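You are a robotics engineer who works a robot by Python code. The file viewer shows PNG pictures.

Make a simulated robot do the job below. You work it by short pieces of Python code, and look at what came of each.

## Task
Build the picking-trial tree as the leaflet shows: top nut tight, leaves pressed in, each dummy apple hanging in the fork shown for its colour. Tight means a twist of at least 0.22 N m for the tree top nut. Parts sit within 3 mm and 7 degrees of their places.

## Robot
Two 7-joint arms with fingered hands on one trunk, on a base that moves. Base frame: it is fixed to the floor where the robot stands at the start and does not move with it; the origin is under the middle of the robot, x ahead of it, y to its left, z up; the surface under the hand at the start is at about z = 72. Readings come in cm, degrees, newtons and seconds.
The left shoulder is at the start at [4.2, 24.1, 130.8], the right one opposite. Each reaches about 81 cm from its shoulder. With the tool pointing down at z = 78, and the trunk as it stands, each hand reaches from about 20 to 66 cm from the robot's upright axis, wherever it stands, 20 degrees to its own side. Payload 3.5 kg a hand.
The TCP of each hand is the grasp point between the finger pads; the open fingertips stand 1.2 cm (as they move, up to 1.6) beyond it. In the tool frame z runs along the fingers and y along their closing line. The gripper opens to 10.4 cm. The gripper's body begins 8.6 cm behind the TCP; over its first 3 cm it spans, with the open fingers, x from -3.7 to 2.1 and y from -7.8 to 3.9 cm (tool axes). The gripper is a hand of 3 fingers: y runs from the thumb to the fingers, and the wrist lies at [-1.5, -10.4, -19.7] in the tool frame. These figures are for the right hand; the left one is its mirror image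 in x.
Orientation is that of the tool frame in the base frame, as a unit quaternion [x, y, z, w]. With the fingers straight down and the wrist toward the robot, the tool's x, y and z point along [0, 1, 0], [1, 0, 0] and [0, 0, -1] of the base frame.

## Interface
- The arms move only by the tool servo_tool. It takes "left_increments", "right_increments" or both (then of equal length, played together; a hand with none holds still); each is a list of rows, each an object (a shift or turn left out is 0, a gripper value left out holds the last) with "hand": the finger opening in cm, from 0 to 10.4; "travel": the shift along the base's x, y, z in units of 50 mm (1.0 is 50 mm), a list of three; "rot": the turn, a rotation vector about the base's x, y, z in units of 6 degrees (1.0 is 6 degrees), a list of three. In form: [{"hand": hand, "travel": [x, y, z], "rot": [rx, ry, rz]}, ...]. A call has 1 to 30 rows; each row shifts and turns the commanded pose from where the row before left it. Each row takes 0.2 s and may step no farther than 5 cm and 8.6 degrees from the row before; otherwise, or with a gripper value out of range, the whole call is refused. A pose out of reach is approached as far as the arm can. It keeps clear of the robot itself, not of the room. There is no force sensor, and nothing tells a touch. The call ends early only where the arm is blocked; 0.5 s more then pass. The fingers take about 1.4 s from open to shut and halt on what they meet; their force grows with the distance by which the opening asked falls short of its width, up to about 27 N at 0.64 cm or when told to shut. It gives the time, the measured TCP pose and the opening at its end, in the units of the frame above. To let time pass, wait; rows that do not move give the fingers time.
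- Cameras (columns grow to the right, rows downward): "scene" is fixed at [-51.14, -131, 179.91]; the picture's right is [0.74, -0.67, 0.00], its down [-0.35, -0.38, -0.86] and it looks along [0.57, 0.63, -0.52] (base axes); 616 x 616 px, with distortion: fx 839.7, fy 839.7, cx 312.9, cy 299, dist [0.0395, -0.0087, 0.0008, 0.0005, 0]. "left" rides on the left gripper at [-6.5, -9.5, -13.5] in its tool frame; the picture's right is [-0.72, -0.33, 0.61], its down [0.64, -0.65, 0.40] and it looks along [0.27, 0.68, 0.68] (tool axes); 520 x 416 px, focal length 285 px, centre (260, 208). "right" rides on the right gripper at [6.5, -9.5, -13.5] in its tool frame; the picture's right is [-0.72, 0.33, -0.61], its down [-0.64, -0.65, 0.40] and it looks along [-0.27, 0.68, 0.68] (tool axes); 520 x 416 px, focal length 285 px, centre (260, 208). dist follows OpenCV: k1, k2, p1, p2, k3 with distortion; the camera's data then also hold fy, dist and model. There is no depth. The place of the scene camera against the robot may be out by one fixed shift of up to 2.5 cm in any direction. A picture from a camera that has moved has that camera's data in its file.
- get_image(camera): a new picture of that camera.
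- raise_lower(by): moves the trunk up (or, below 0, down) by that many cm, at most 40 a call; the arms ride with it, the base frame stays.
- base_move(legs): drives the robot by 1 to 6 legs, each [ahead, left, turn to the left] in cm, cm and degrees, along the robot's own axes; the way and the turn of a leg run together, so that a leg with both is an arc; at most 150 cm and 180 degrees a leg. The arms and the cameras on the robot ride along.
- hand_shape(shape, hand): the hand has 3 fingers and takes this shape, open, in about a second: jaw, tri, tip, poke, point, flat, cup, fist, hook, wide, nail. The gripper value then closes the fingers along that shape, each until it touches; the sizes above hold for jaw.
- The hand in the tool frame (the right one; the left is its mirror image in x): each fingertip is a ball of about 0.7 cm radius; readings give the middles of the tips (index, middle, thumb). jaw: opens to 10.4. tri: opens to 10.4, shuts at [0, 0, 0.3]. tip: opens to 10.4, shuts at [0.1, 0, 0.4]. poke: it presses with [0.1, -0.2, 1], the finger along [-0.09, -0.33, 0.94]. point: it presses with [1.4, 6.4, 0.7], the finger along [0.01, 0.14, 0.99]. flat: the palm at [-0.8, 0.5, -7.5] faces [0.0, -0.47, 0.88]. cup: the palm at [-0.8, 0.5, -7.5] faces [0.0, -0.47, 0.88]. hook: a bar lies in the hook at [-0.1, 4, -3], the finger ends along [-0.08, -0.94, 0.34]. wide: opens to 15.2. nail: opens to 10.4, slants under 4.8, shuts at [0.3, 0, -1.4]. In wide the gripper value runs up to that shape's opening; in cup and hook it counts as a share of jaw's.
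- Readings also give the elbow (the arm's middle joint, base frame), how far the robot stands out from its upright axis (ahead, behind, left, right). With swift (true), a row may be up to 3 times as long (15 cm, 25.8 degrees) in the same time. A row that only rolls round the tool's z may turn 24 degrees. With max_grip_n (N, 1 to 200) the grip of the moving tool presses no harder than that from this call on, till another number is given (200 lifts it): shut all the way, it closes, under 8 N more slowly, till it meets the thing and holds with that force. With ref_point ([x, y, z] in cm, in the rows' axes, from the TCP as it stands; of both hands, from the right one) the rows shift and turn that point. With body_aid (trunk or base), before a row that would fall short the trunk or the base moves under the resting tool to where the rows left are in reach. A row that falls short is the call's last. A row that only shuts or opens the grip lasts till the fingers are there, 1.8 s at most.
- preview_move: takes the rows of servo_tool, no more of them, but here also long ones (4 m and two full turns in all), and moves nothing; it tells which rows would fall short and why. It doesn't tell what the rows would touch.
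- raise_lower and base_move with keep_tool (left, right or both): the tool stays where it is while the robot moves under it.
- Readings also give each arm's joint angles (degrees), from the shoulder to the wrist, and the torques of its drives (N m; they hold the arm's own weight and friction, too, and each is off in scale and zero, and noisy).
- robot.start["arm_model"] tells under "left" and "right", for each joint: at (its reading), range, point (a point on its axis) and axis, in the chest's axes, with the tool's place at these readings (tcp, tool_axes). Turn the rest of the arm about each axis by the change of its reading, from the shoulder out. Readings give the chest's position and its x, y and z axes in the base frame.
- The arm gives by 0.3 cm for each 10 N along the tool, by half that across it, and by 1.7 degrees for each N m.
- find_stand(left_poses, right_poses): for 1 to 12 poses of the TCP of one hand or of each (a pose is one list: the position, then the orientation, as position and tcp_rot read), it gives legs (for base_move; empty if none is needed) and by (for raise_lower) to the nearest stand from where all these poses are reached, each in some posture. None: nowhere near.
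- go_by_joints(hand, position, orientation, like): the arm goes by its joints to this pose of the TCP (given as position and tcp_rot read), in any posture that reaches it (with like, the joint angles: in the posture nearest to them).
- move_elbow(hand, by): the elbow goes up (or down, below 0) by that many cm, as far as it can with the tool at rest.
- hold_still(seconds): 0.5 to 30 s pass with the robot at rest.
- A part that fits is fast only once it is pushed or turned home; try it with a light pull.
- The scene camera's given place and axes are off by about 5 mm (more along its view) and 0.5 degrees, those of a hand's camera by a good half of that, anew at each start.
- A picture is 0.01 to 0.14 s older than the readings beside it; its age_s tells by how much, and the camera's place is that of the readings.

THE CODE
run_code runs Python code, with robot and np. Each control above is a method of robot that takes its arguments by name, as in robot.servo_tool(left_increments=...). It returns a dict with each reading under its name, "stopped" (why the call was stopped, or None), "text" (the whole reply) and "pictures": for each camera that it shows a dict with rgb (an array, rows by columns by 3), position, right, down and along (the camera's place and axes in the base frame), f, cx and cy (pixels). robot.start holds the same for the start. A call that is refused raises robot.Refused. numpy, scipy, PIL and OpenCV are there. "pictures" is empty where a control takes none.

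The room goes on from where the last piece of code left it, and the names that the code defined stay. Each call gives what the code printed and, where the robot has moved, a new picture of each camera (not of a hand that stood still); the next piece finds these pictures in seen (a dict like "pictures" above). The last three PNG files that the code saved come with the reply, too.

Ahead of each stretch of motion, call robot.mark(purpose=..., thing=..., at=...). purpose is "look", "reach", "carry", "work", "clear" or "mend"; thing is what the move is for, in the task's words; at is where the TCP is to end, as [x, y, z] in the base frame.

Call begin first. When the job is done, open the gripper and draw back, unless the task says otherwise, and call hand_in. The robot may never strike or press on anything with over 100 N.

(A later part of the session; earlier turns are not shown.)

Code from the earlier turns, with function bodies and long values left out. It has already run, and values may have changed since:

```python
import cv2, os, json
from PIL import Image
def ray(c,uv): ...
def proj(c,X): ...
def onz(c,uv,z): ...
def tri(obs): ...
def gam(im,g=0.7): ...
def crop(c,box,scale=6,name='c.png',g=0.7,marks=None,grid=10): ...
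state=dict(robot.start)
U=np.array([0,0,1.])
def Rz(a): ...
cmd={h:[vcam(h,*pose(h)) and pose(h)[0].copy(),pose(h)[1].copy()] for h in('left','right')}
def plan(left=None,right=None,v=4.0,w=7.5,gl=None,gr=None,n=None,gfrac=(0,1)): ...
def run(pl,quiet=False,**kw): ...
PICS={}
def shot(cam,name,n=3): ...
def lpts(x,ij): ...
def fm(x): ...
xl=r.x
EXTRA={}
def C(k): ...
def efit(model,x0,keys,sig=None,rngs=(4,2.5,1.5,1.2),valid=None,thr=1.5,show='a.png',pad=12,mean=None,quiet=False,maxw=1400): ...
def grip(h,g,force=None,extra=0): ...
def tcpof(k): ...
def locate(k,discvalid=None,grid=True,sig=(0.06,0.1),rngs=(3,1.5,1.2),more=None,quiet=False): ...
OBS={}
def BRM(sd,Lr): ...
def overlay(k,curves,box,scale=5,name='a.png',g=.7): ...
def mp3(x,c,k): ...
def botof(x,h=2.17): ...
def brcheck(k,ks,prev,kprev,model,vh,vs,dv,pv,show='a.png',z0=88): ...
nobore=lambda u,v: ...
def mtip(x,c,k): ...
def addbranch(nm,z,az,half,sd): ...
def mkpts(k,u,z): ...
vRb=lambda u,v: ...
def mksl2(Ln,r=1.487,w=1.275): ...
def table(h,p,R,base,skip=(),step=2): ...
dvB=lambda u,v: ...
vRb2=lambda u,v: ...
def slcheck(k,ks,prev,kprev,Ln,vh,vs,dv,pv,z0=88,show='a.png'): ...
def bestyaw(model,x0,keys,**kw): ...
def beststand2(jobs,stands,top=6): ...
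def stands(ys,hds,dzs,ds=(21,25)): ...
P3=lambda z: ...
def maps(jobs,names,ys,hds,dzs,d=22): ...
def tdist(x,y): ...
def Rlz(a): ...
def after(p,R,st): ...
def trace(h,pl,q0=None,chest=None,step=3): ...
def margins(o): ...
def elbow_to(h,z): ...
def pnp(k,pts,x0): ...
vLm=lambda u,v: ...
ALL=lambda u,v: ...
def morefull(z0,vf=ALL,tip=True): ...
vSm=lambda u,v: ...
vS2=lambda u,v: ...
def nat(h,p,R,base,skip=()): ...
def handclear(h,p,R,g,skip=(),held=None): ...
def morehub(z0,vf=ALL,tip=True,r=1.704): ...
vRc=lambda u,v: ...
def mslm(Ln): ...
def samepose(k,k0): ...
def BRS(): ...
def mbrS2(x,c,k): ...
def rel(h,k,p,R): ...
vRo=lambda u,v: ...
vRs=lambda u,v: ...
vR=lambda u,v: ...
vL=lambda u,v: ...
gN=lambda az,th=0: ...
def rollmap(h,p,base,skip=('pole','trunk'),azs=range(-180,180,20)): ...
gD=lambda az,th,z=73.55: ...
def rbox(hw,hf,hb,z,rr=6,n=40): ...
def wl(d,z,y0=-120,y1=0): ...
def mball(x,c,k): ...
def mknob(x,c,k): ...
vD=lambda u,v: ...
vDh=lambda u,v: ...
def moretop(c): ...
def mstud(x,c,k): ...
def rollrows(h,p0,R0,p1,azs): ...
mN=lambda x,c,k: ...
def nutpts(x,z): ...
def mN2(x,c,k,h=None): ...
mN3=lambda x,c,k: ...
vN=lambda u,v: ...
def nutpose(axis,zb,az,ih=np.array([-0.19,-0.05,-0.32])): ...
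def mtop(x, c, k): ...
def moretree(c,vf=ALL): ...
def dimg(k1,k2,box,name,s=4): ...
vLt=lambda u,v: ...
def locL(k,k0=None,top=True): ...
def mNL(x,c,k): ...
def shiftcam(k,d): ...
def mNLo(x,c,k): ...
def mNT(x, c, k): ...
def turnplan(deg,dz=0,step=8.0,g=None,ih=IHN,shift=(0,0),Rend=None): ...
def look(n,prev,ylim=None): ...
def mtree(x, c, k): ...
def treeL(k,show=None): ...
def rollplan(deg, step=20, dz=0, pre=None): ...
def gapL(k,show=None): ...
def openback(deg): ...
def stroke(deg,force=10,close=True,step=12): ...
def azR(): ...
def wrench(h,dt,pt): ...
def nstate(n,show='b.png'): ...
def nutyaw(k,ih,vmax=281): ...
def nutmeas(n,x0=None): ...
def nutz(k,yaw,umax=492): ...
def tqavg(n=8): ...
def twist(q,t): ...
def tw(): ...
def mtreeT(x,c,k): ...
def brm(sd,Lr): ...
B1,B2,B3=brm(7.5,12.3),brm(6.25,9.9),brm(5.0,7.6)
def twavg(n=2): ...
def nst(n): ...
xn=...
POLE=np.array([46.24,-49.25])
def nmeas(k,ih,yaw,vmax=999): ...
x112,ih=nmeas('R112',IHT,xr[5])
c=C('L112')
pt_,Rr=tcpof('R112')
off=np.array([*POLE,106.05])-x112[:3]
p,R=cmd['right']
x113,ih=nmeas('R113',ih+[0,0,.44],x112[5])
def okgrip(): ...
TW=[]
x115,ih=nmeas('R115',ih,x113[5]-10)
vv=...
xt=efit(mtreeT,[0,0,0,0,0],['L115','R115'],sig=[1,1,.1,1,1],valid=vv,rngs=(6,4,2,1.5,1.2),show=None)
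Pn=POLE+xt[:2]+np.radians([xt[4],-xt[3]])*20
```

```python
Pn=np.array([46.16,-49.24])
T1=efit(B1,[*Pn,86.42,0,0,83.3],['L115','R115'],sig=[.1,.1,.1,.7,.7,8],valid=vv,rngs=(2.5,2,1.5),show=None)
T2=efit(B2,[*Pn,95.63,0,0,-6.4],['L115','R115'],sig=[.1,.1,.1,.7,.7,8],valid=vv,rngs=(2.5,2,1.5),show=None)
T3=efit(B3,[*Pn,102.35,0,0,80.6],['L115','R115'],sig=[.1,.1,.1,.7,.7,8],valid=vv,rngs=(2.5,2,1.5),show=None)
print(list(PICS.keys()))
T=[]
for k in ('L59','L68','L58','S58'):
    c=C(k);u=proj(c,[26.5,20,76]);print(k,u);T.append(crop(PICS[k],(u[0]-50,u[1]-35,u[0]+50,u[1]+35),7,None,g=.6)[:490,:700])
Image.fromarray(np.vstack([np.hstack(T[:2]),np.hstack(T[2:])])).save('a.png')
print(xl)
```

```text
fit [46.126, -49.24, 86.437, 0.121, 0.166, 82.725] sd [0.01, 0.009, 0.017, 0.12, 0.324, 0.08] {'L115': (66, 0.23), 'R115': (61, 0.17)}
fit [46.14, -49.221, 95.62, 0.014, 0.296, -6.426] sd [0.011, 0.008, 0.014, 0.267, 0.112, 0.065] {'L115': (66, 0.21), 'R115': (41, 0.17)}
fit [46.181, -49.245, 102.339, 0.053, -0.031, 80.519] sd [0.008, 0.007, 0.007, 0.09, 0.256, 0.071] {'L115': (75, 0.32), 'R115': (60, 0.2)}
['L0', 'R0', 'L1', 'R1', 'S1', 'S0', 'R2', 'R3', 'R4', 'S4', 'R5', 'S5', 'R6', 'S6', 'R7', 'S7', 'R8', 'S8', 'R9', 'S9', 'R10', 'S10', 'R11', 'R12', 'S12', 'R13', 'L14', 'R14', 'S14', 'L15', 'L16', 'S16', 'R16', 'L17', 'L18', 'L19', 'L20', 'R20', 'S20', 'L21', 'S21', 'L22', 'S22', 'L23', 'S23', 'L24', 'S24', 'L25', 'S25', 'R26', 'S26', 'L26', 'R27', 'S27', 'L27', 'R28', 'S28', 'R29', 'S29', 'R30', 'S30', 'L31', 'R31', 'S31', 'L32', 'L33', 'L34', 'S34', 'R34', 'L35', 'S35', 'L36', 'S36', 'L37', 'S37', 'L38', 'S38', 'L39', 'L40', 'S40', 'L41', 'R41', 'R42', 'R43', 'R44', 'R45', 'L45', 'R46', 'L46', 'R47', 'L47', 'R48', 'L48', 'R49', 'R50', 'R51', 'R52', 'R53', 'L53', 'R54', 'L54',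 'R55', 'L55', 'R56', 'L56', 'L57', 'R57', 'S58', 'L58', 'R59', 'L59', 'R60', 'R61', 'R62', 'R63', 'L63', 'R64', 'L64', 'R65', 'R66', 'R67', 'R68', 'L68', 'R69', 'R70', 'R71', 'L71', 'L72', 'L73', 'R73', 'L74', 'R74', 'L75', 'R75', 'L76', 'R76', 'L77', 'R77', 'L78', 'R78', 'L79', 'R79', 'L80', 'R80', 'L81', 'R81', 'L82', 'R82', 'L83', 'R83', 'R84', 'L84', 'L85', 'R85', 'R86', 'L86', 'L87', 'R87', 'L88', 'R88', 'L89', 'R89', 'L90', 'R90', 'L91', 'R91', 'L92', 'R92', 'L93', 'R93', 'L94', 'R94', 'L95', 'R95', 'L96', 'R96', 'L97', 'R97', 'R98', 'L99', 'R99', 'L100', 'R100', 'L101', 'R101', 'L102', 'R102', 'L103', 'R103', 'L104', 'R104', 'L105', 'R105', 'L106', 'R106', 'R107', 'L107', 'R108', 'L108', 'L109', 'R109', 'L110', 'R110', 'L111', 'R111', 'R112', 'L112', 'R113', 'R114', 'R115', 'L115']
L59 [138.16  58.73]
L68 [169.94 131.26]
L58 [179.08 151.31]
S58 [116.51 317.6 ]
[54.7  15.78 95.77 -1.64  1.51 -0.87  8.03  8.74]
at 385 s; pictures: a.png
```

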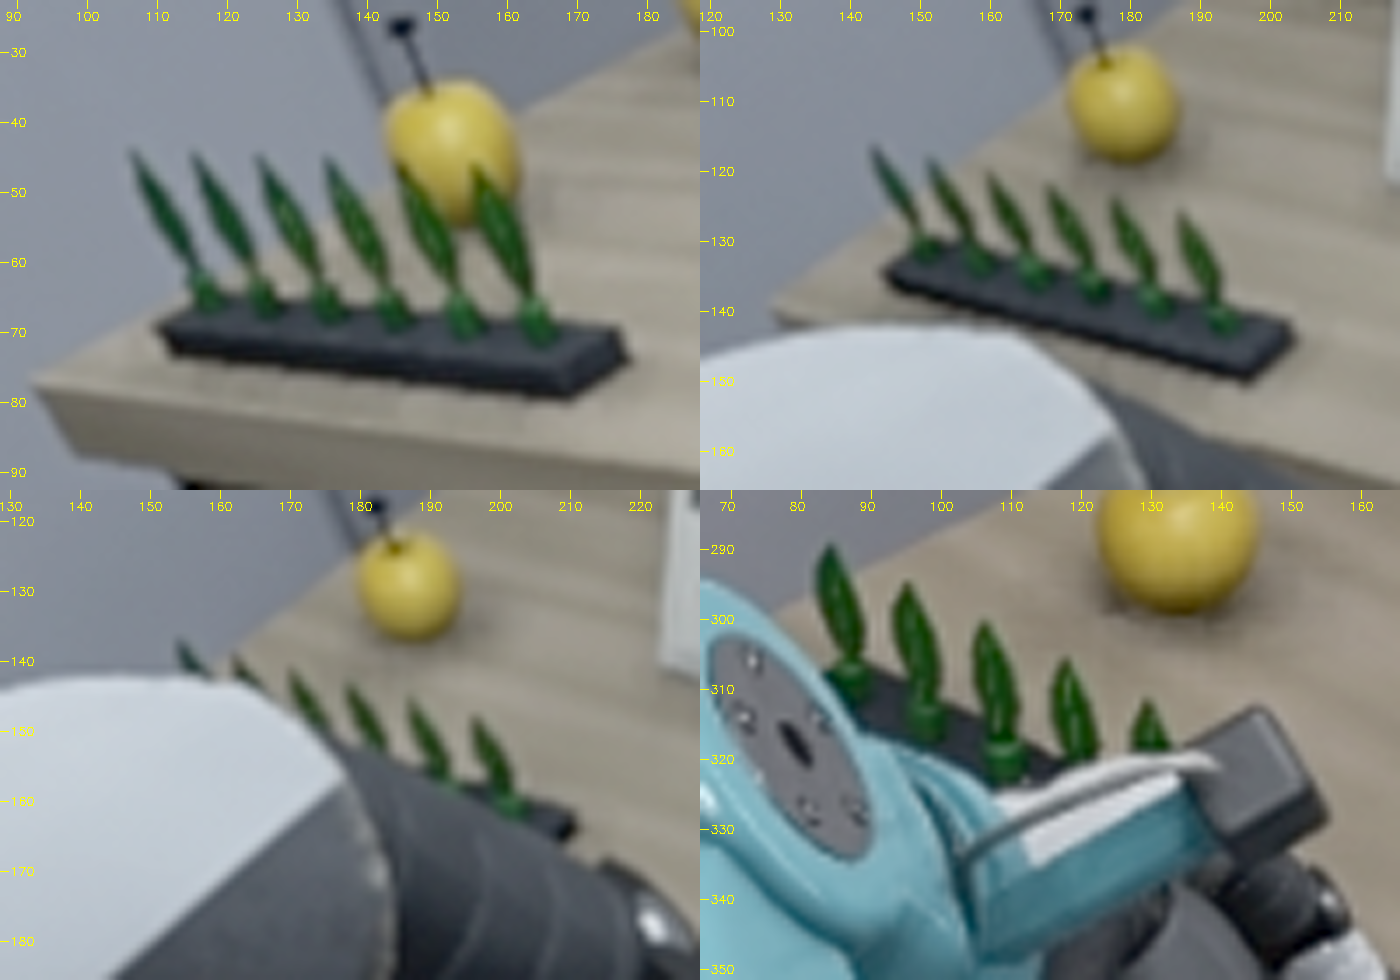

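```python
def bestviews(X,top=8):
    o=[]
    for k in PICS:
        c=C(k);d=np.array(X)-c['position'];z=d@c['along']
        if z<3: continue
        u=proj(c,X);H,W_=PICS[k]['rgb'].shape[:2]
        if 8<u[0]<W_-8 and 8<u[1]<H-8: o.append((round(c['f']/z,1),k,u.round(0).tolist()))
    o.sort(reverse=True);return o[:top]
print(bestviews([26.5,20,76],14))
print(bestviews(lpts(xl,[[4.5,1.5]])[0],14))
def rect(k,i0,j0,i1,j1,s=400):
    ii,jj=np.meshgrid(np.linspace(i0,i1,int((i1-i0)*s)),np.linspace(j0,j1,int((j1-j0)*s*1.09)));u=proj(C(k),lpts(xl,np.c_[ii.ravel(),jj.ravel()])).reshape(*ii.shape,2).astype(np.float32)
    return cv2.remap(gam(PICS[k]['rgb'],.8),u[...,0],u[...,1],cv2.INTER_CUBIC)
```

```text
[(np.float64(4.4), 'S9', [117.0, 318.0]), (np.float64(4.4), 'S8', [117.0, 318.0]), (np.float64(4.4), 'S7', [117.0, 318.0]), (np.float64(4.4), 'S6', [117.0, 318.0]), (np.float64(4.4), 'S58', [117.0, 318.0]), (np.float64(4.4), 'S5', [117.0, 318.0]), (np.float64(4.4), 'S40', [117.0, 318.0]), (np.float64(4.4), 'S4', [117.0, 318.0]), (np.float64(4.4), 'S38', [117.0, 318.0]), (np.float64(4.4), 'S37', [117.0, 318.0]), (np.float64(4.4), 'S36', [117.0, 318.0]), (np.float64(4.4), 'S35', [117.0, 318.0]), (np.float64(4.4), 'S34', [117.0, 318.0]), (np.float64(4.4), 'S31', [117.0, 318.0])]
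[(np.float64(11.3), 'R13', [381.0, 53.0]), (np.float64(10.4), 'R3', [470.0, 101.0]), (np.float64(10.4), 'R2', [470.0, 101.0]), (np.float64(9.5), 'R12', [328.0, 114.0]), (np.float64(9.2), 'R9', [12.0, 201.0]), (np.float64(9.1), 'L0', [498.0, 110.0]), (np.float64(8.5), 'R1', [389.0, 151.0]), (np.float64(8.4), 'R80', [13.0, 118.0]), (np.float64(8.1), 'L20', [330.0, 365.0]), (np.float64(8.0), 'R56', [45.0, 160.0]), (np.float64(8.0), 'L40', [217.0, 321.0]), (np.float64(7.8), 'R91', [58.0, 105.0]), (np.float64(7.8), 'R86', [57.0, 105.0]), (np.float64(7.8), 'R84', [55.0, 107.0])]
at 385 s; pictures: none, as the robot has not moved
```

```python
T=[rect(k,3.95,0.95,5.05,2.05,400) for k in ('R13','R3','R12')]
Image.fromarray(np.hstack(T)).save('a.png')
print(bestviews(lpts(xl,[[4.5,2.5]])[0],8),bestviews(lpts(xl,[[3.5,2.5]])[0],8))
T=[rect(k,2.95,1.95,5.05,3.05,330) for k in ('R13','R3')]
Image.fromarray(np.hstack(T)).save('b.png')
S=np.mean([PICS[k]['rgb'].astype(float) for k in ('S4','S5','S6','S7','S8','S9','S10')],0).astype(np.uint8)
crop(S,(70,280,165,355),12,'c.png',g=.6)
```

```text
[(np.float64(10.5), 'R13', [370.0, 154.0]), (np.float64(9.7), 'R3', [452.0, 191.0]), (np.float64(9.7), 'R2', [451.0, 191.0]), (np.float64(8.9), 'R12', [320.0, 195.0]), (np.float64(8.5), 'R9', [24.0, 272.0]), (np.float64(8.0), 'R1', [378.0, 223.0]), (np.float64(7.4), 'R91', [18.0, 149.0]), (np.float64(7.4), 'R86', [17.0, 148.0])] [(np.float64(10.5), 'R13', [286.0, 153.0]), (np.float64(9.6), 'R3', [373.0, 187.0]), (np.float64(9.6), 'R2', [373.0, 187.0]), (np.float64(8.8), 'R12', [249.0, 191.0]), (np.float64(8.1), 'L0', [480.0, 212.0]), (np.float64(8.0), 'R1', [313.0, 219.0]), (np.float64(7.9), 'R0', [81.0, 182.0]), (np.float64(5.9), 'R48', [111.0, 154.0])]
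at 385 s; pictures: a.png, b.png, c.png
```

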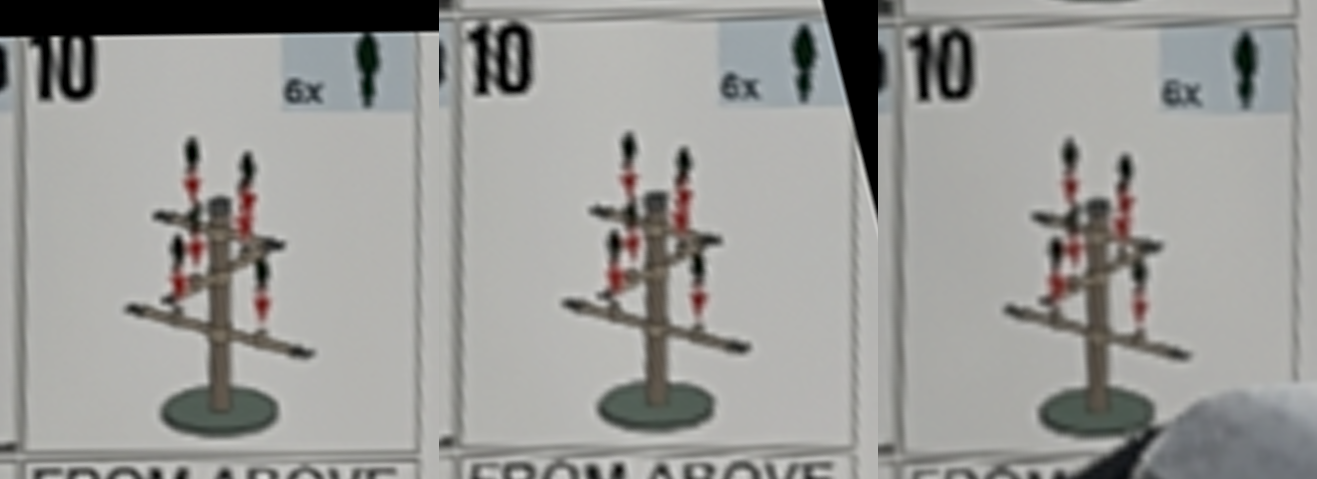

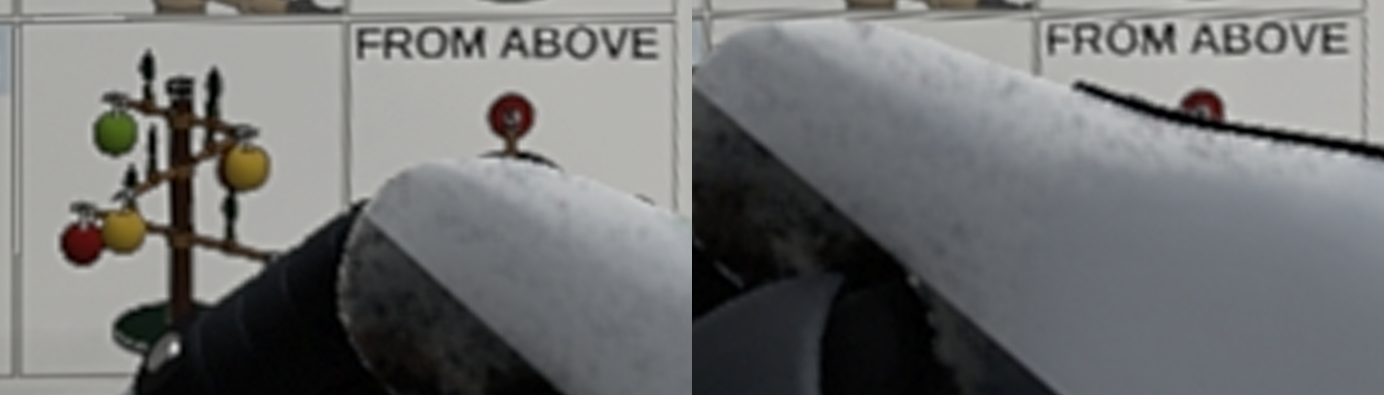

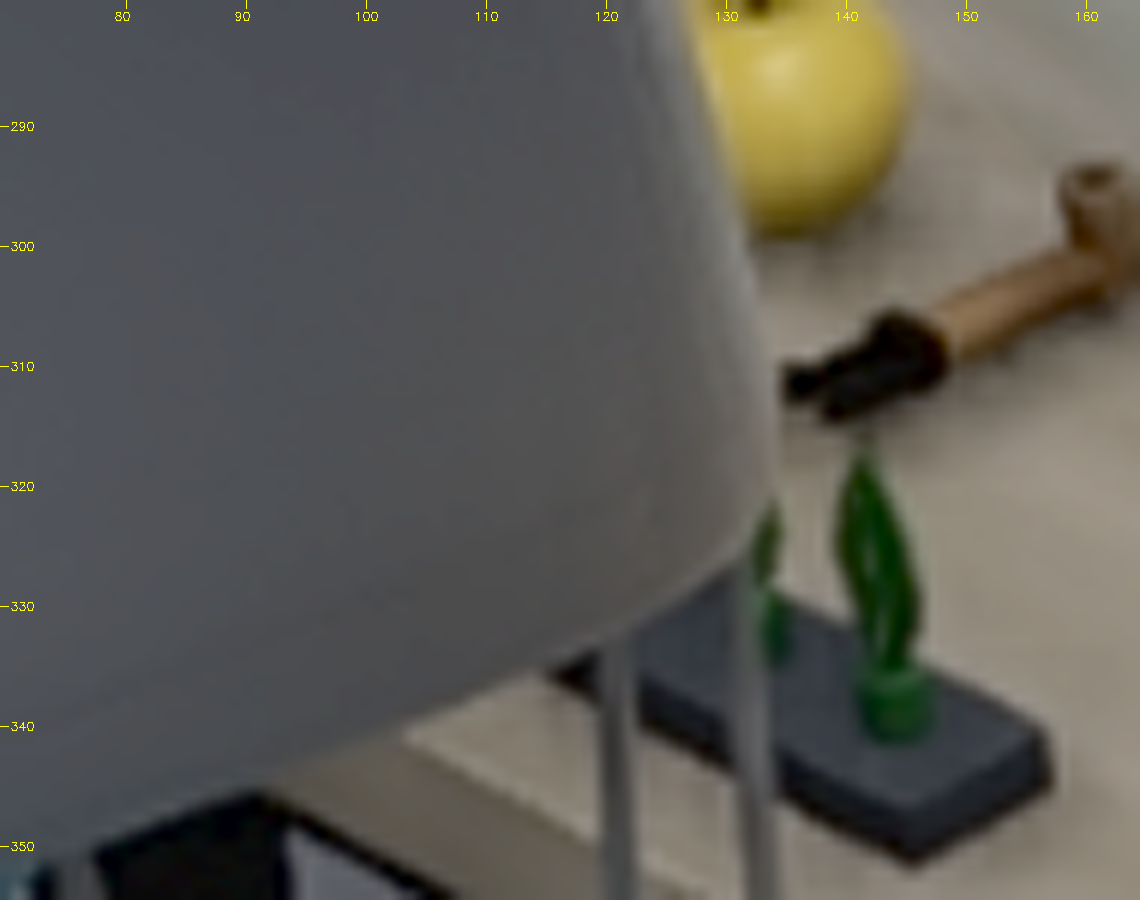

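```python
Image.fromarray(np.hstack([crop(PICS['R93'],(100,0,520,300),1.7,None,g=.5,grid=20),crop(PICS['R88'],(0,0,420,300),1.7,None,g=.5,grid=20)])).save('a.png')
shot('scene','S116');crop(PICS['S116'],(70,280,165,355),12,'b.png',g=.6)
crop(PICS['L59'],(100,35,185,85),14,'c.png',g=.6)
```

```text
at 385 s; pictures: a.png, b.png, c.png
```

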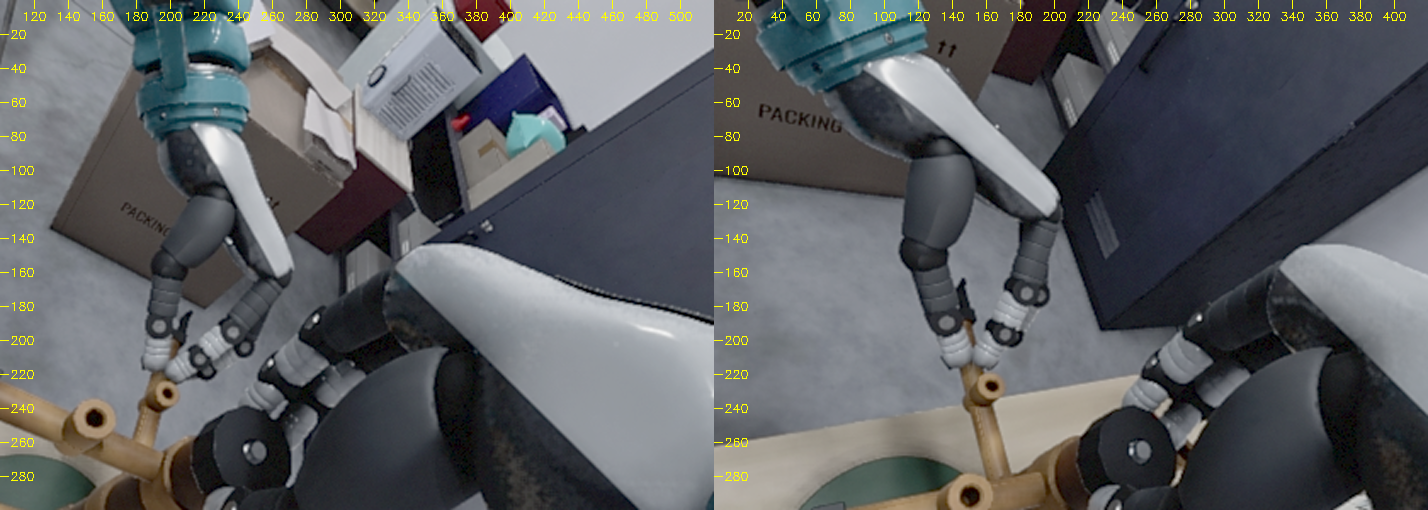

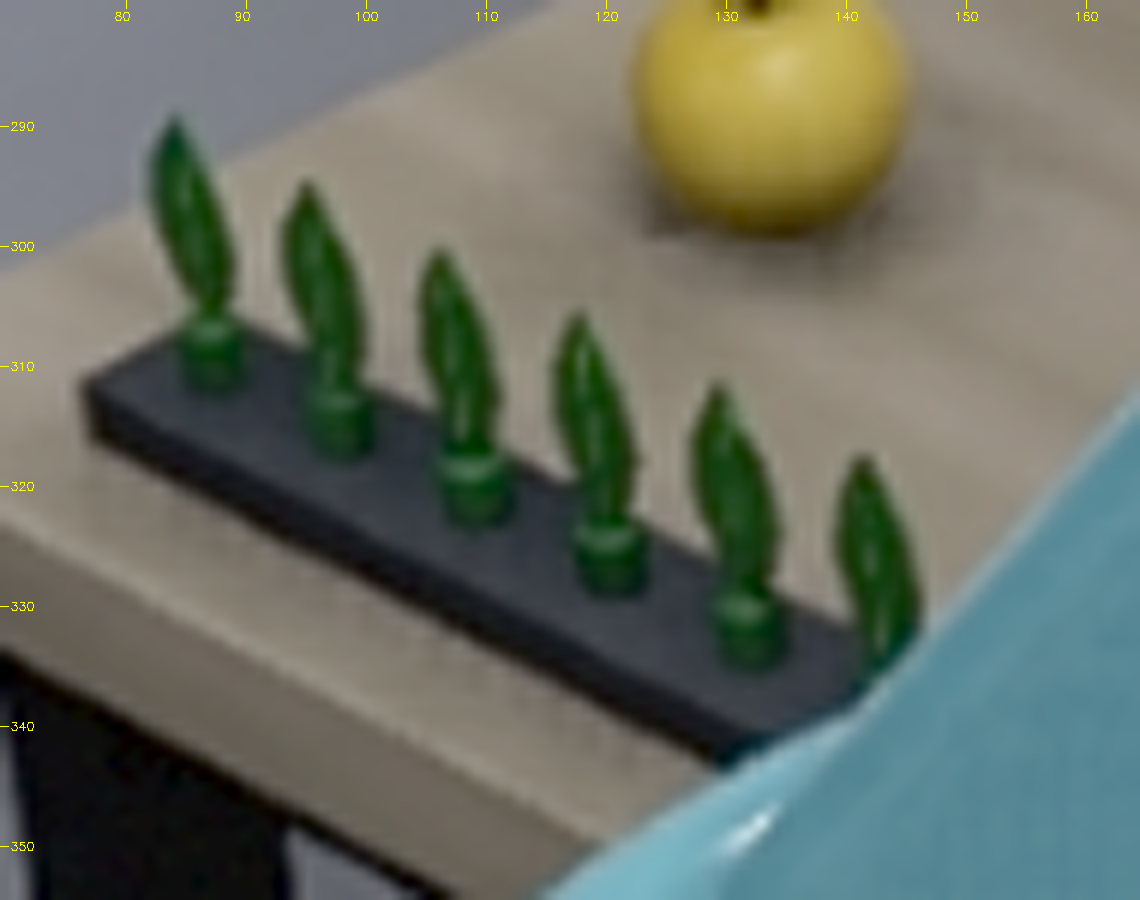

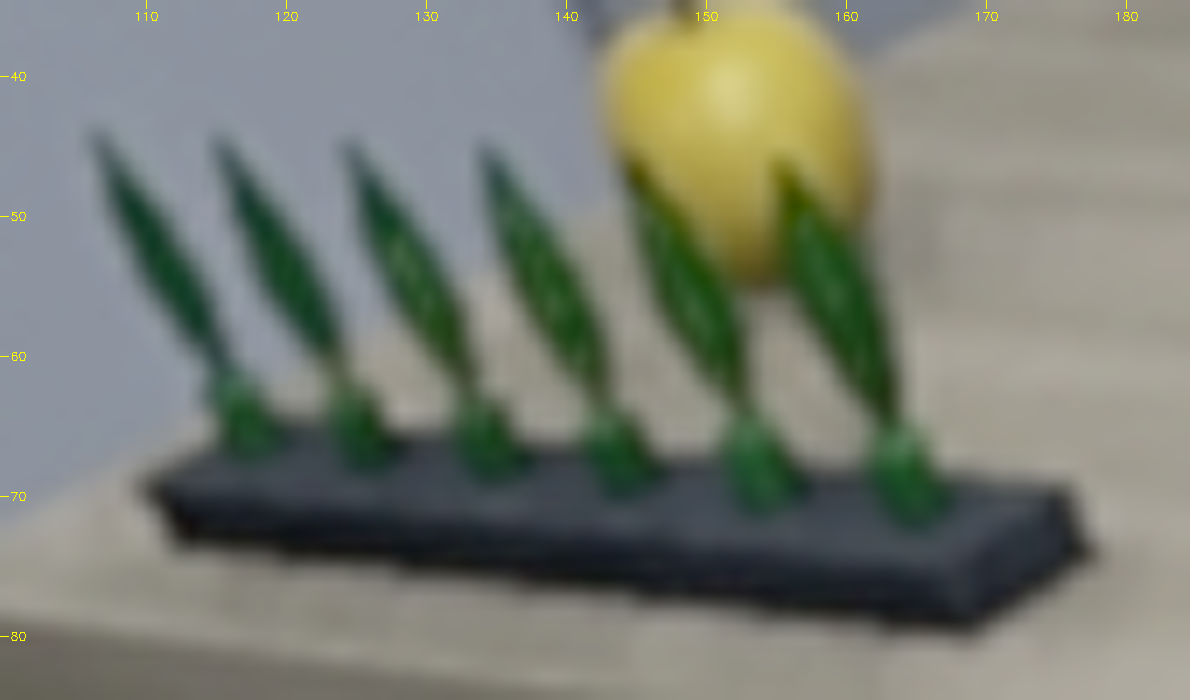

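```python
import inspect
print(bestviews(np.array([26.5,20,76]),14))
c=shot('scene','S117')
Image.fromarray(cv2.resize(gam(c['rgb'],.8),None,fx=2,fy=2,interpolation=cv2.INTER_CUBIC)).save('a.png')
crop(PICS['S117'],(65,270,175,360),10,'b.png')
print(OBS)
```

```text
[(np.float64(4.4), 'S9', [117.0, 318.0]), (np.float64(4.4), 'S8', [117.0, 318.0]), (np.float64(4.4), 'S7', [117.0, 318.0]), (np.float64(4.4), 'S6', [117.0, 318.0]), (np.float64(4.4), 'S58', [117.0, 318.0]), (np.float64(4.4), 'S5', [117.0, 318.0]), (np.float64(4.4), 'S40', [117.0, 318.0]), (np.float64(4.4), 'S4', [117.0, 318.0]), (np.float64(4.4), 'S38', [117.0, 318.0]), (np.float64(4.4), 'S37', [117.0, 318.0]), (np.float64(4.4), 'S36', [117.0, 318.0]), (np.float64(4.4), 'S35', [117.0, 318.0]), (np.float64(4.4), 'S34', [117.0, 318.0]), (np.float64(4.4), 'S31', [117.0, 318.0])]
{'table': ('box', array([54.3 , -9.5 , 70.42]), array([[ 0.99, -0.14,  0.  ],
       [ 0.14,  0.99,  0.  ],
       [ 0.  ,  0.  ,  1.  ]]), array([27.6, 53.3,  1.5])), 'wall': ('box', array([ 84.03,  12.11, 120.  ]), array([[ 0.99, -0.14,  0.  ],
       [ 0.14,  0.99,  0.  ],
       [ 0.  ,  0.  ,  1.  ]]), array([  5., 200., 120.])), 'leaflet': ('box', array([50.46, -4.8 , 85.67]), array([[ 0.08, -0.5 ,  0.86],
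       [-1.  , -0.04,  0.07],
       [-0.  , -0.86, -0.5 ]]), array([21.3, 15.2,  0.3])), 'leaffoot': ('box', array([52.5, -4.5, 72.2]), array([[ 1.  , -0.08,  0.  ],
       [ 0.08,  1.  ,  0.  ],
       [ 0.  ,  0.  ,  1.  ]]), array([ 9.5, 21.2,  0.3])), 'strut': ('box', array([56. , -4.3, 80. ]), array([[ 1.  , -0.08,  0.  ],
       [ 0.08,  1.  ,  0.  ],
       [ 0.  ,  0.  ,  1.  ]]), array([ 5., 15.,  8.])), 'pole': ('cyl', array([ 46.02, -49.29]), 72, 106.4, 0.8), 'disc': ('cyl', array([ 46.02, -49.29]), 72, 73.3, 8.5), 'trunk': ('cyl', array([ 46.02, -49.29]), 72, 106.1, 1.75), 'red1': ('cap', array([ 36.22, -21.52,  74.5 ]), array([ 36.22, -21.52,  74.5 ]), 2.8), 'red1_s': ('cap', array([ 36.22, -21.52,  76.  ]), array([ 36.22, -21.52,  79.4 ]), 0.65), 'green1': ('cap', array([ 67.98, -35.3 ,  74.5 ]), array([ 67.98, -35.3 ,  74.5 ]), 2.8), 'green1_s': ('cap', array([ 67.98, -35.3 ,  76.  ]), array([ 67.98, -35.3 ,  79.4 ]), 0.65), 'yel1': ('cap', array([58.22, 35.97, 74.5 ]), array([58.22, 35.97, 74.5 ]), 2.8), 'yel1_s': ('cap', array([58.22, 35.97, 76.  ]), array([58.22, 35.97, 79.4 ]), 0.65), 'yel2': ('cap', array([37.91, 31.28, 74.5 ]), array([37.91, 31.28, 74.5 ]), 2.8), 'yel2_s': ('cap', array([37.91, 31.28, 76.  ]), array([37.91, 31.28, 79.4 ]), 0.65), 'red2': ('cap', array([ 76.5 , -18.35,  74.55]), array([ 76.5 , -18.35,  74.6 ]), 2.8), 'red2_s': ('cap', array([ 76.31, -18.45,  76.  ]), array([ 76.31, -18.45,  79.4 ]), 0.65), 'green2': ('cap', array([74.2, -7.3, 74.5]), array([74.2, -7.3, 74.5]), 2.8), 'green2_s': ('cap', array([74.2, -7.3, 76. ]), array([74.2, -7.3, 79.4]), 0.65), 'holder': ('box', array([26.5, 20. , 75.5]), array([[ 0.99, -0.14,  0.  ],
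       [ 0.14,  0.99,  0.  ],
       [ 0.  ,  0.  ,  1.  ]]), array([ 1.9, 11.2,  3.7])), 't1': ('cap', array([ 45.27, -64.57,  85.36]), array([ 46.77, -34.01,  85.36]), 0.9), 't1s0': ('cap', array([ 46.39, -41.8 ,  85.36]), array([ 46.39, -41.8 ,  86.66]), 0.75), 't1s1': ('cap', array([ 45.65, -56.78,  85.36]), array([ 45.65, -56.78,  86.66]), 0.75), 'cab': ('box', array([  78., -155.,   48.]), array([[ 0.99, -0.14,  0.  ],
       [ 0.14,  0.99,  0.  ],
       [ 0.  ,  0.  ,  1.  ]]), array([22., 33., 49.])), 'sill': ('box', array([  95., -130.,  101.]), array([[ 0.99, -0.14,  0.  ],
       [ 0.14,  0.99,  0.  ],
       [ 0.  ,  0.  ,  1.  ]]), array([ 5., 42.,  2.])), 't2': ('cap', array([ 33.13, -48.73,  94.6 ]), array([ 58.91, -49.85,  94.6 ]), 0.9), 't2s0': ('cap', array([ 52.26, -49.56,  94.6 ]), array([ 52.26, -49.56,  95.9 ]), 0.75), 't2s1': ('cap', array([ 39.78, -49.02,  94.6 ]), array([ 39.78, -49.02,  95.9 ]), 0.75), 't3': ('cap', array([ 45.  , -59.84, 101.3 ]), array([ 47.04, -38.74, 101.3 ]), 0.9), 't3s0': ('cap', array([ 46.5 , -44.31, 101.3 ]), array([ 46.5 , -44.31, 102.6 ]), 0.75), 't3s1': ('cap', array([ 45.54, -54.27, 101.3 ]), array([ 45.54, -54.27, 102.6 ]), 0.75)}
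at 385 s; pictures: a.png, b.png
```

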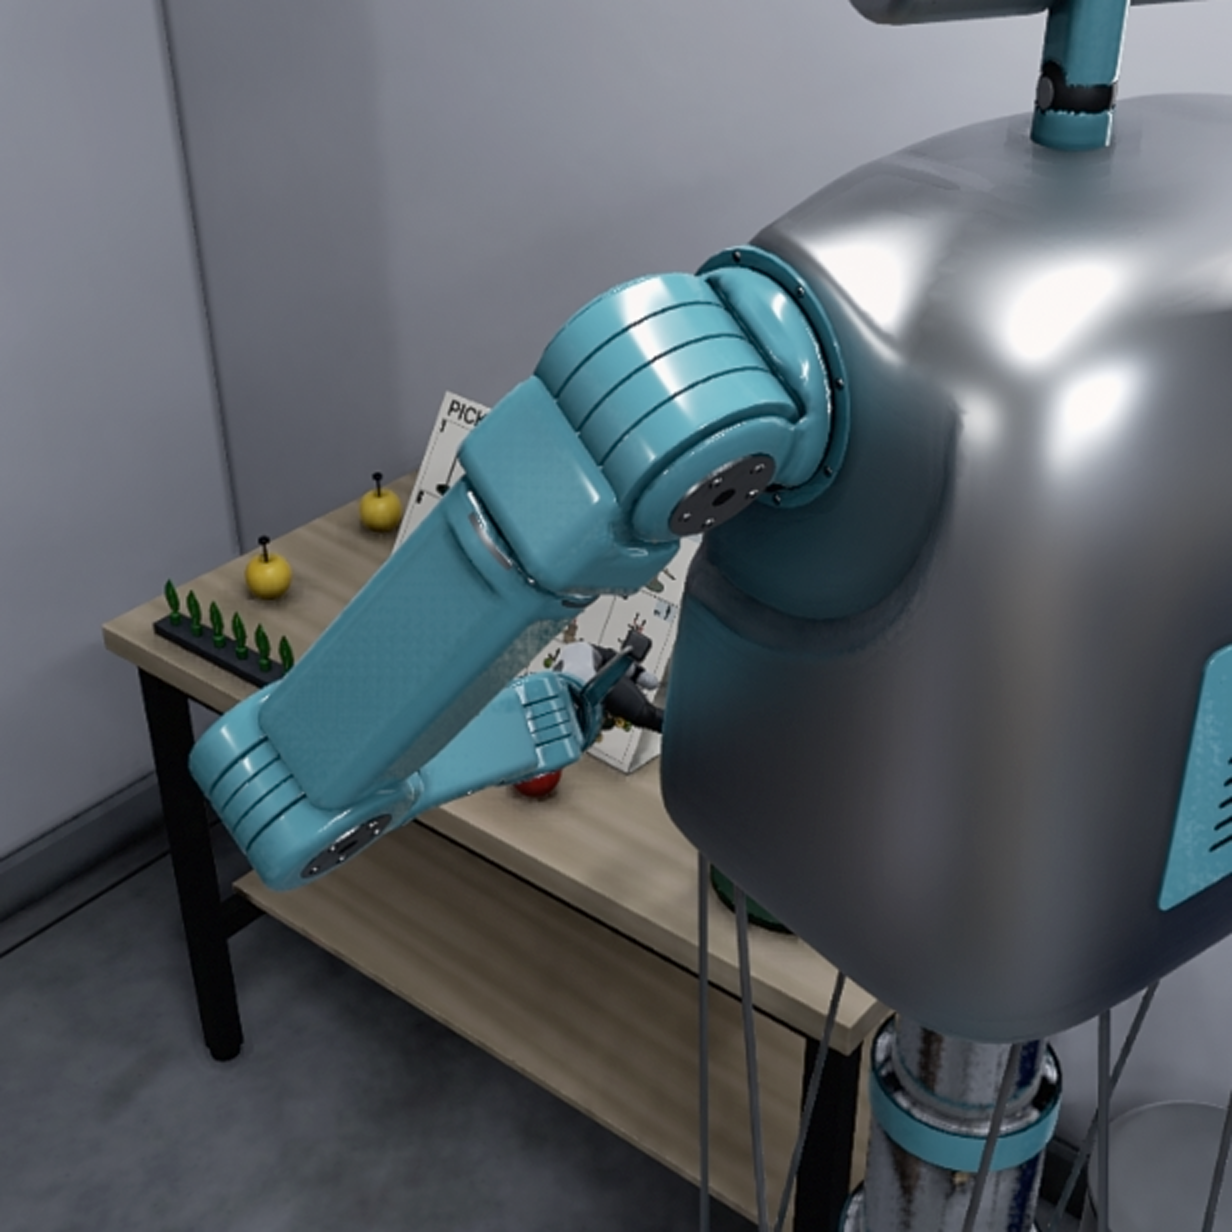

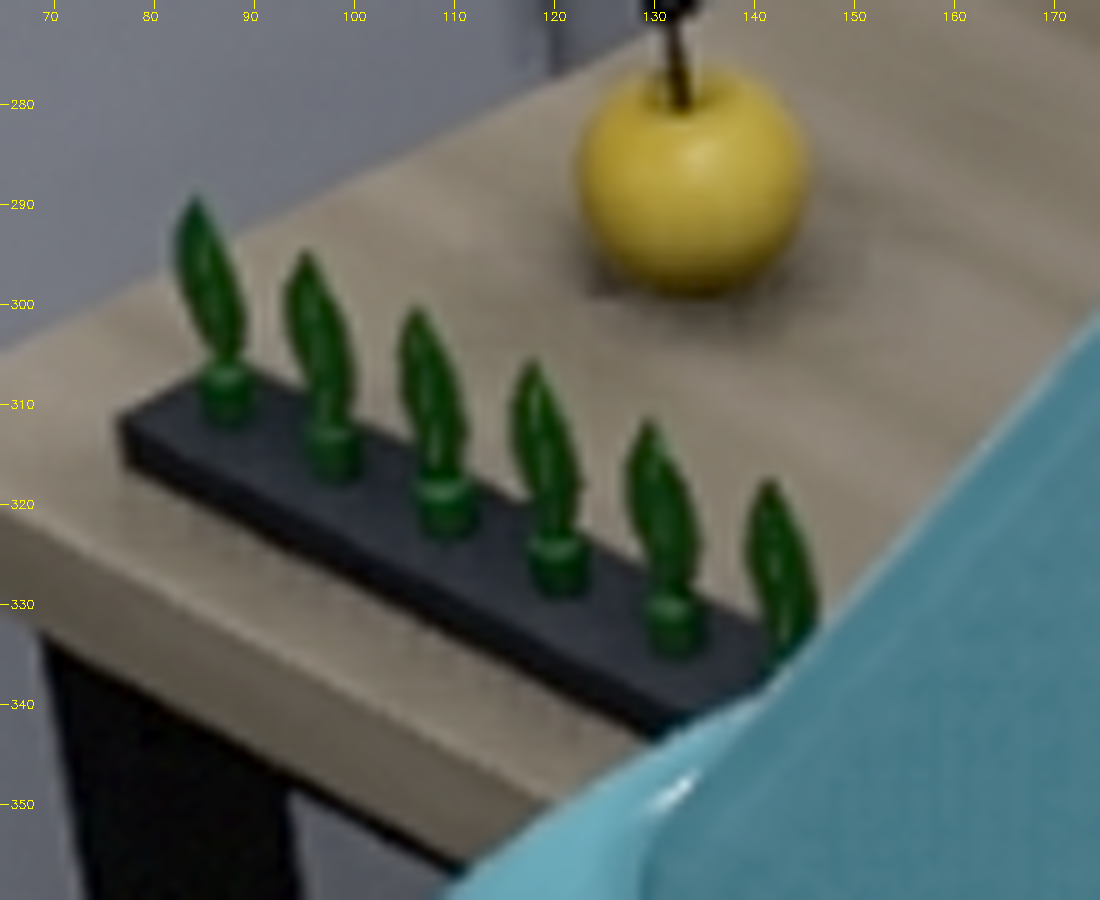

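```python
X=np.array([26.5,20,76]);o=[]
for k in PICS:
    if PICS[k]['cam']=='scene': continue
    c=C(k);d=X-c['position'];z=d@c['along']
    if z<3: continue
    u=proj(c,X)
    if 0<u[0]<520 and 0<u[1]<416:o.append((round(c['f']/z,1),k,u.round(0).tolist(),np.round(c['position']).tolist()))
o.sort(reverse=True)
for r in o[:25]:print(r)
```

```text
(np.float64(4.1), 'R101', [161.0, 13.0], [36.0, -56.0, 119.0])
(np.float64(4.1), 'L110', [119.0, 95.0], [28.0, -57.0, 105.0])
(np.float64(4.0), 'L115', [85.0, 125.0], [18.0, -57.0, 114.0])
(np.float64(4.0), 'L112', [84.0, 125.0], [18.0, -57.0, 114.0])
(np.float64(4.0), 'L111', [84.0, 125.0], [18.0, -57.0, 114.0])
(np.float64(4.0), 'L109', [110.0, 105.0], [31.0, -58.0, 108.0])
(np.float64(4.0), 'L108', [109.0, 104.0], [31.0, -58.0, 108.0])
(np.float64(4.0), 'L107', [109.0, 104.0], [31.0, -58.0, 108.0])
(np.float64(4.0), 'L106', [107.0, 106.0], [31.0, -58.0, 108.0])
(np.float64(3.8), 'R93', [398.0, 345.0], [53.0, -56.0, 120.0])
(np.float64(3.8), 'L59', [138.0, 59.0], [-10.0, -59.0, 98.0])
(np.float64(3.7), 'R95', [214.0, 52.0], [38.0, -58.0, 120.0])
(np.float64(3.7), 'L99', [154.0, 107.0], [30.0, -59.0, 109.0])
(np.float64(3.7), 'L97', [154.0, 107.0], [30.0, -59.0, 109.0])
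(np.float64(3.7), 'L96', [154.0, 107.0], [30.0, -59.0, 109.0])
(np.float64(3.7), 'L95', [152.0, 107.0], [31.0, -59.0, 109.0])
(np.float64(3.7), 'L94', [152.0, 107.0], [30.0, -59.0, 109.0])
(np.float64(3.7), 'L93', [152.0, 107.0], [30.0, -59.0, 109.0])
(np.float64(3.7), 'L92', [153.0, 107.0], [31.0, -59.0, 109.0])
(np.float64(3.7), 'L91', [155.0, 104.0], [31.0, -59.0, 109.0])
(np.float64(3.7), 'L90', [153.0, 107.0], [31.0, -59.0, 109.0])
(np.float64(3.7), 'L89', [153.0, 107.0], [31.0, -59.0, 109.0])
(np.float64(3.7), 'L88', [153.0, 107.0], [31.0, -59.0, 109.0])
(np.float64(3.7), 'L87', [153.0, 107.0], [31.0, -59.0, 109.0])
(np.float64(3.7), 'L86', [152.0, 107.0], [31.0, -59.0, 109.0])
at 385 s; pictures: none, as the robot has not moved
```

```python
for X in ([47,-5,80],[45,8,76],[47,-18,78],[50,-5,86]):
    print(bestviews(np.array(X,float),8))
S=[(84,289),(95,294.5),(106,300),(117.7,305.5),(129.5,311.5),(141.5,317.3)]
L=[(106.5,44),(115.3,44.5),(124.5,45),(134.3,45),(144.3,45.3),(155.3,46)]
for s,l in zip(S,L): print(tri([(C('S116'),s),(C('L59'),l)]))
Image.fromarray(np.hstack([cv2.resize(gam(PICS[k]['rgb'],.7),None,fx=1.6,fy=1.6,interpolation=cv2.INTER_CUBIC) for k in('L115','R115')])).save('a.png')
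Image.fromarray(np.hstack([cv2.resize(gam(PICS[k]['rgb'],.7),None,fx=1.6,fy=1.6,interpolation=cv2.INTER_CUBIC) for k in('R93','R88')])).save('b.png')
print(onz(C('R93'),(130,134),0),onz(C('R93'),(219,181),0),onz(C('R88'),(228,193),0))
```

```text
[(np.float64(10.9), 'R13', [200.0, 113.0]), (np.float64(9.8), 'R3', [298.0, 149.0]), (np.float64(9.8), 'R2', [298.0, 149.0]), (np.float64(8.9), 'R12', [178.0, 157.0]), (np.float64(8.8), 'R0', [28.0, 117.0]), (np.float64(8.1), 'R1', [250.0, 189.0]), (np.float64(8.0), 'L0', [412.0, 239.0]), (np.float64(5.7), 'R48', [98.0, 109.0])]
[(np.float64(10.1), 'R13', [71.0, 154.0]), (np.float64(9.0), 'R3', [176.0, 179.0]), (np.float64(9.0), 'R2', [176.0, 179.0]), (np.float64(8.2), 'R12', [76.0, 183.0]), (np.float64(7.5), 'R1', [151.0, 211.0]), (np.float64(7.0), 'L0', [351.0, 315.0]), (np.float64(5.1), 'L48', [68.0, 278.0]), (np.float64(5.1), 'L47', [68.0, 278.0])]
[(np.float64(10.7), 'R13', [339.0, 141.0]), (np.float64(9.8), 'R3', [424.0, 178.0]), (np.float64(9.8), 'R2', [423.0, 178.0]), (np.float64(8.9), 'R12', [293.0, 183.0]), (np.float64(8.5), 'L0', [511.0, 177.0]), (np.float64(8.1), 'R1', [354.0, 213.0]), (np.float64(7.7), 'R0', [120.0, 199.0]), (np.float64(7.7), 'L40', [241.0, 376.0])]
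[(np.float64(11.8), 'R13', [199.0, 30.0]), (np.float64(10.6), 'R3', [307.0, 78.0]), (np.float64(10.5), 'R2', [306.0, 78.0]), (np.float64(9.6), 'R12', [178.0, 92.0]), (np.float64(9.4), 'R0', [56.0, 70.0]), (np.float64(8.6), 'R1', [254.0, 133.0]), (np.float64(8.4), 'L0', [382.0, 204.0]), (np.float64(8.3), 'L20', [204.0, 403.0])]
(array([25.17, 31.46, 79.2 ]), [array([-0.3,  0.1]), array([ 0.2, -0.1])])
(array([25.77, 27.54, 79.15]), [array([-0.3,  0.1]), array([ 0.2, -0.1])])
(array([26.39, 23.73, 79.09]), [array([-0.3,  0.1]), array([ 0.2, -0.1])])
(array([27.  , 19.66, 79.17]), [array([-0.2,  0.1]), array([ 0.2, -0.1])])
(array([27.47, 15.5 , 79.25]), [array([-0.3,  0.1]), array([ 0.3, -0.1])])
(array([28.2 , 11.78, 79.11]), [array([-0.3,  0.1]), array([ 0.3, -0.1])])
[-48.15 -69.44   0.  ] [-55.09 -18.91   0.  ] [-17.93  35.05   0.  ]
at 385 s; pictures: a.png, b.png
```

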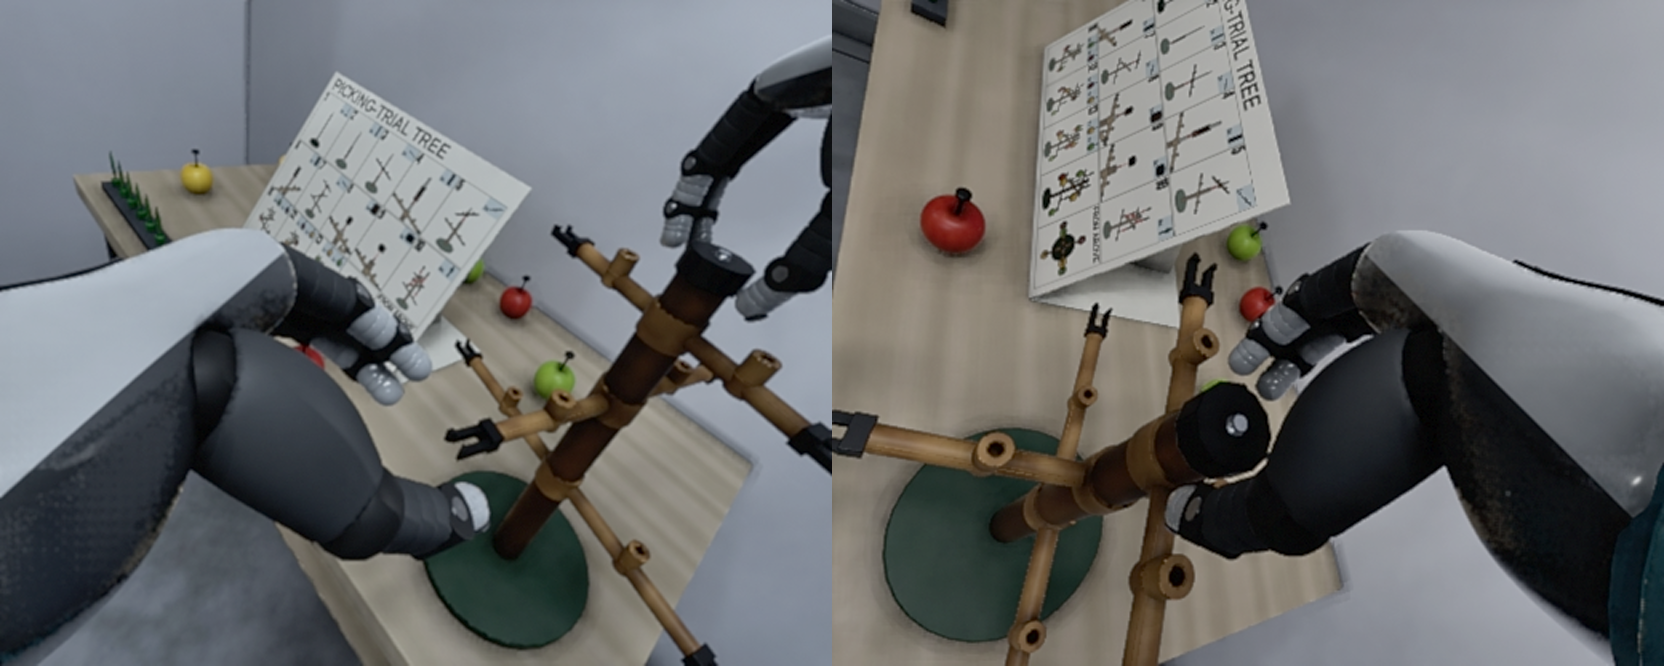

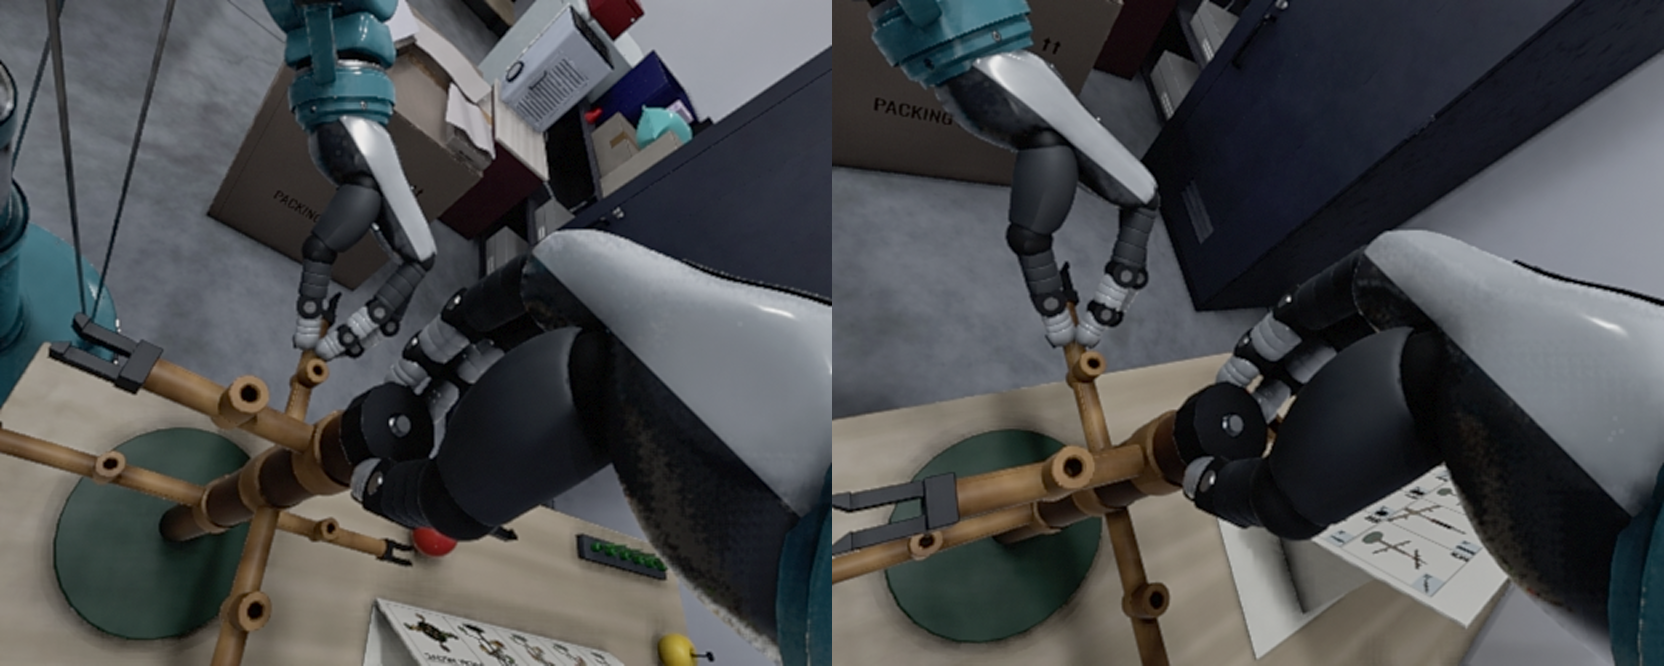

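```python
def ortho(k,z,x0,x1,y0,y1,s=3,g=.55):
    xs=np.arange(x1,x0,-1/s);ys=np.arange(y1,y0,-1/s);XX,YY=np.meshgrid(xs,ys,indexing='ij');P=np.c_[XX.ravel(),YY.ravel(),np.full(XX.size,z)]
    c=C(k);u=proj(c,P);u[((P-c['position'])@c['along'])<3]=-100
    u=u.reshape(*XX.shape,2).astype(np.float32);im=cv2.remap(gam(PICS[k]['rgb'],g),u[...,0],u[...,1],cv2.INTER_LINEAR);im=np.ascontiguousarray(im)
    st=20 if x1-x0>60 else 5
    for x in range(int(np.ceil(x0/st)*st),int(x1),st):
        r_=int((x1-x)*s);cv2.line(im,(0,r_),(im.shape[1],r_),(255,255,0),1);cv2.putText(im,str(x),(2,r_-2),0,.4,(255,255,0),1)
    for y in range(int(np.ceil(y0/st)*st),int(y1),st):
        c_=int((y1-y)*s);cv2.line(im,(c_,0),(c_,im.shape[0]),(255,255,0),1);cv2.putText(im,str(y),(c_+2,12),0,.4,(255,255,0),1)
    return im
print([r for r in bestviews(np.array([-18,35,0.]),200) if r[1][0]!='S'][:30])
Image.fromarray(np.hstack([ortho(k,0,-90,60,-100,110) for k in('R88','R93')])).save('a.png')
Image.fromarray(np.hstack([ortho(k,0,-90,100,-100,130) for k in('S117','S58')])).save('b.png')
```

```text
[(np.float64(2.6), 'L110', [22.0, 274.0]), (np.float64(2.5), 'R70', [16.0, 17.0]), (np.float64(2.5), 'L109', [18.0, 278.0]), (np.float64(2.5), 'L108', [18.0, 277.0]), (np.float64(2.5), 'L107', [18.0, 277.0]), (np.float64(2.5), 'L106', [16.0, 280.0]), (np.float64(2.4), 'L59', [118.0, 291.0]), (np.float64(2.3), 'R95', [62.0, 94.0]), (np.float64(2.3), 'L99', [58.0, 260.0]), (np.float64(2.3), 'L97', [58.0, 260.0]), (np.float64(2.3), 'L96', [58.0, 260.0]), (np.float64(2.3), 'L95', [56.0, 260.0]), (np.float64(2.3), 'L94', [56.0, 260.0]), (np.float64(2.3), 'L93', [56.0, 260.0]), (np.float64(2.3), 'L92', [56.0, 259.0]), (np.float64(2.3), 'L91', [61.0, 256.0]), (np.float64(2.3), 'L90', [57.0, 260.0]), (np.float64(2.3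), 'L89', [57.0, 260.0]), (np.float64(2.3), 'L88', [57.0, 260.0]), (np.float64(2.3), 'L87', [57.0, 260.0]), (np.float64(2.3), 'L86', [57.0, 260.0]), (np.float64(2.3), 'L85', [57.0, 260.0]), (np.float64(2.3), 'L84', [57.0, 260.0]), (np.float64(2.3), 'L83', [57.0, 260.0]), (np.float64(2.3), 'L82', [57.0, 260.0]), (np.float64(2.3), 'L81', [57.0, 259.0]), (np.float64(2.3), 'L80', [57.0, 259.0]), (np.float64(2.3), 'L79', [58.0, 260.0]), (np.float64(2.3), 'L78', [59.0, 259.0]), (np.float64(2.3), 'L77', [59.0, 259.0])]
at 385 s; pictures: a.png, b.png
```

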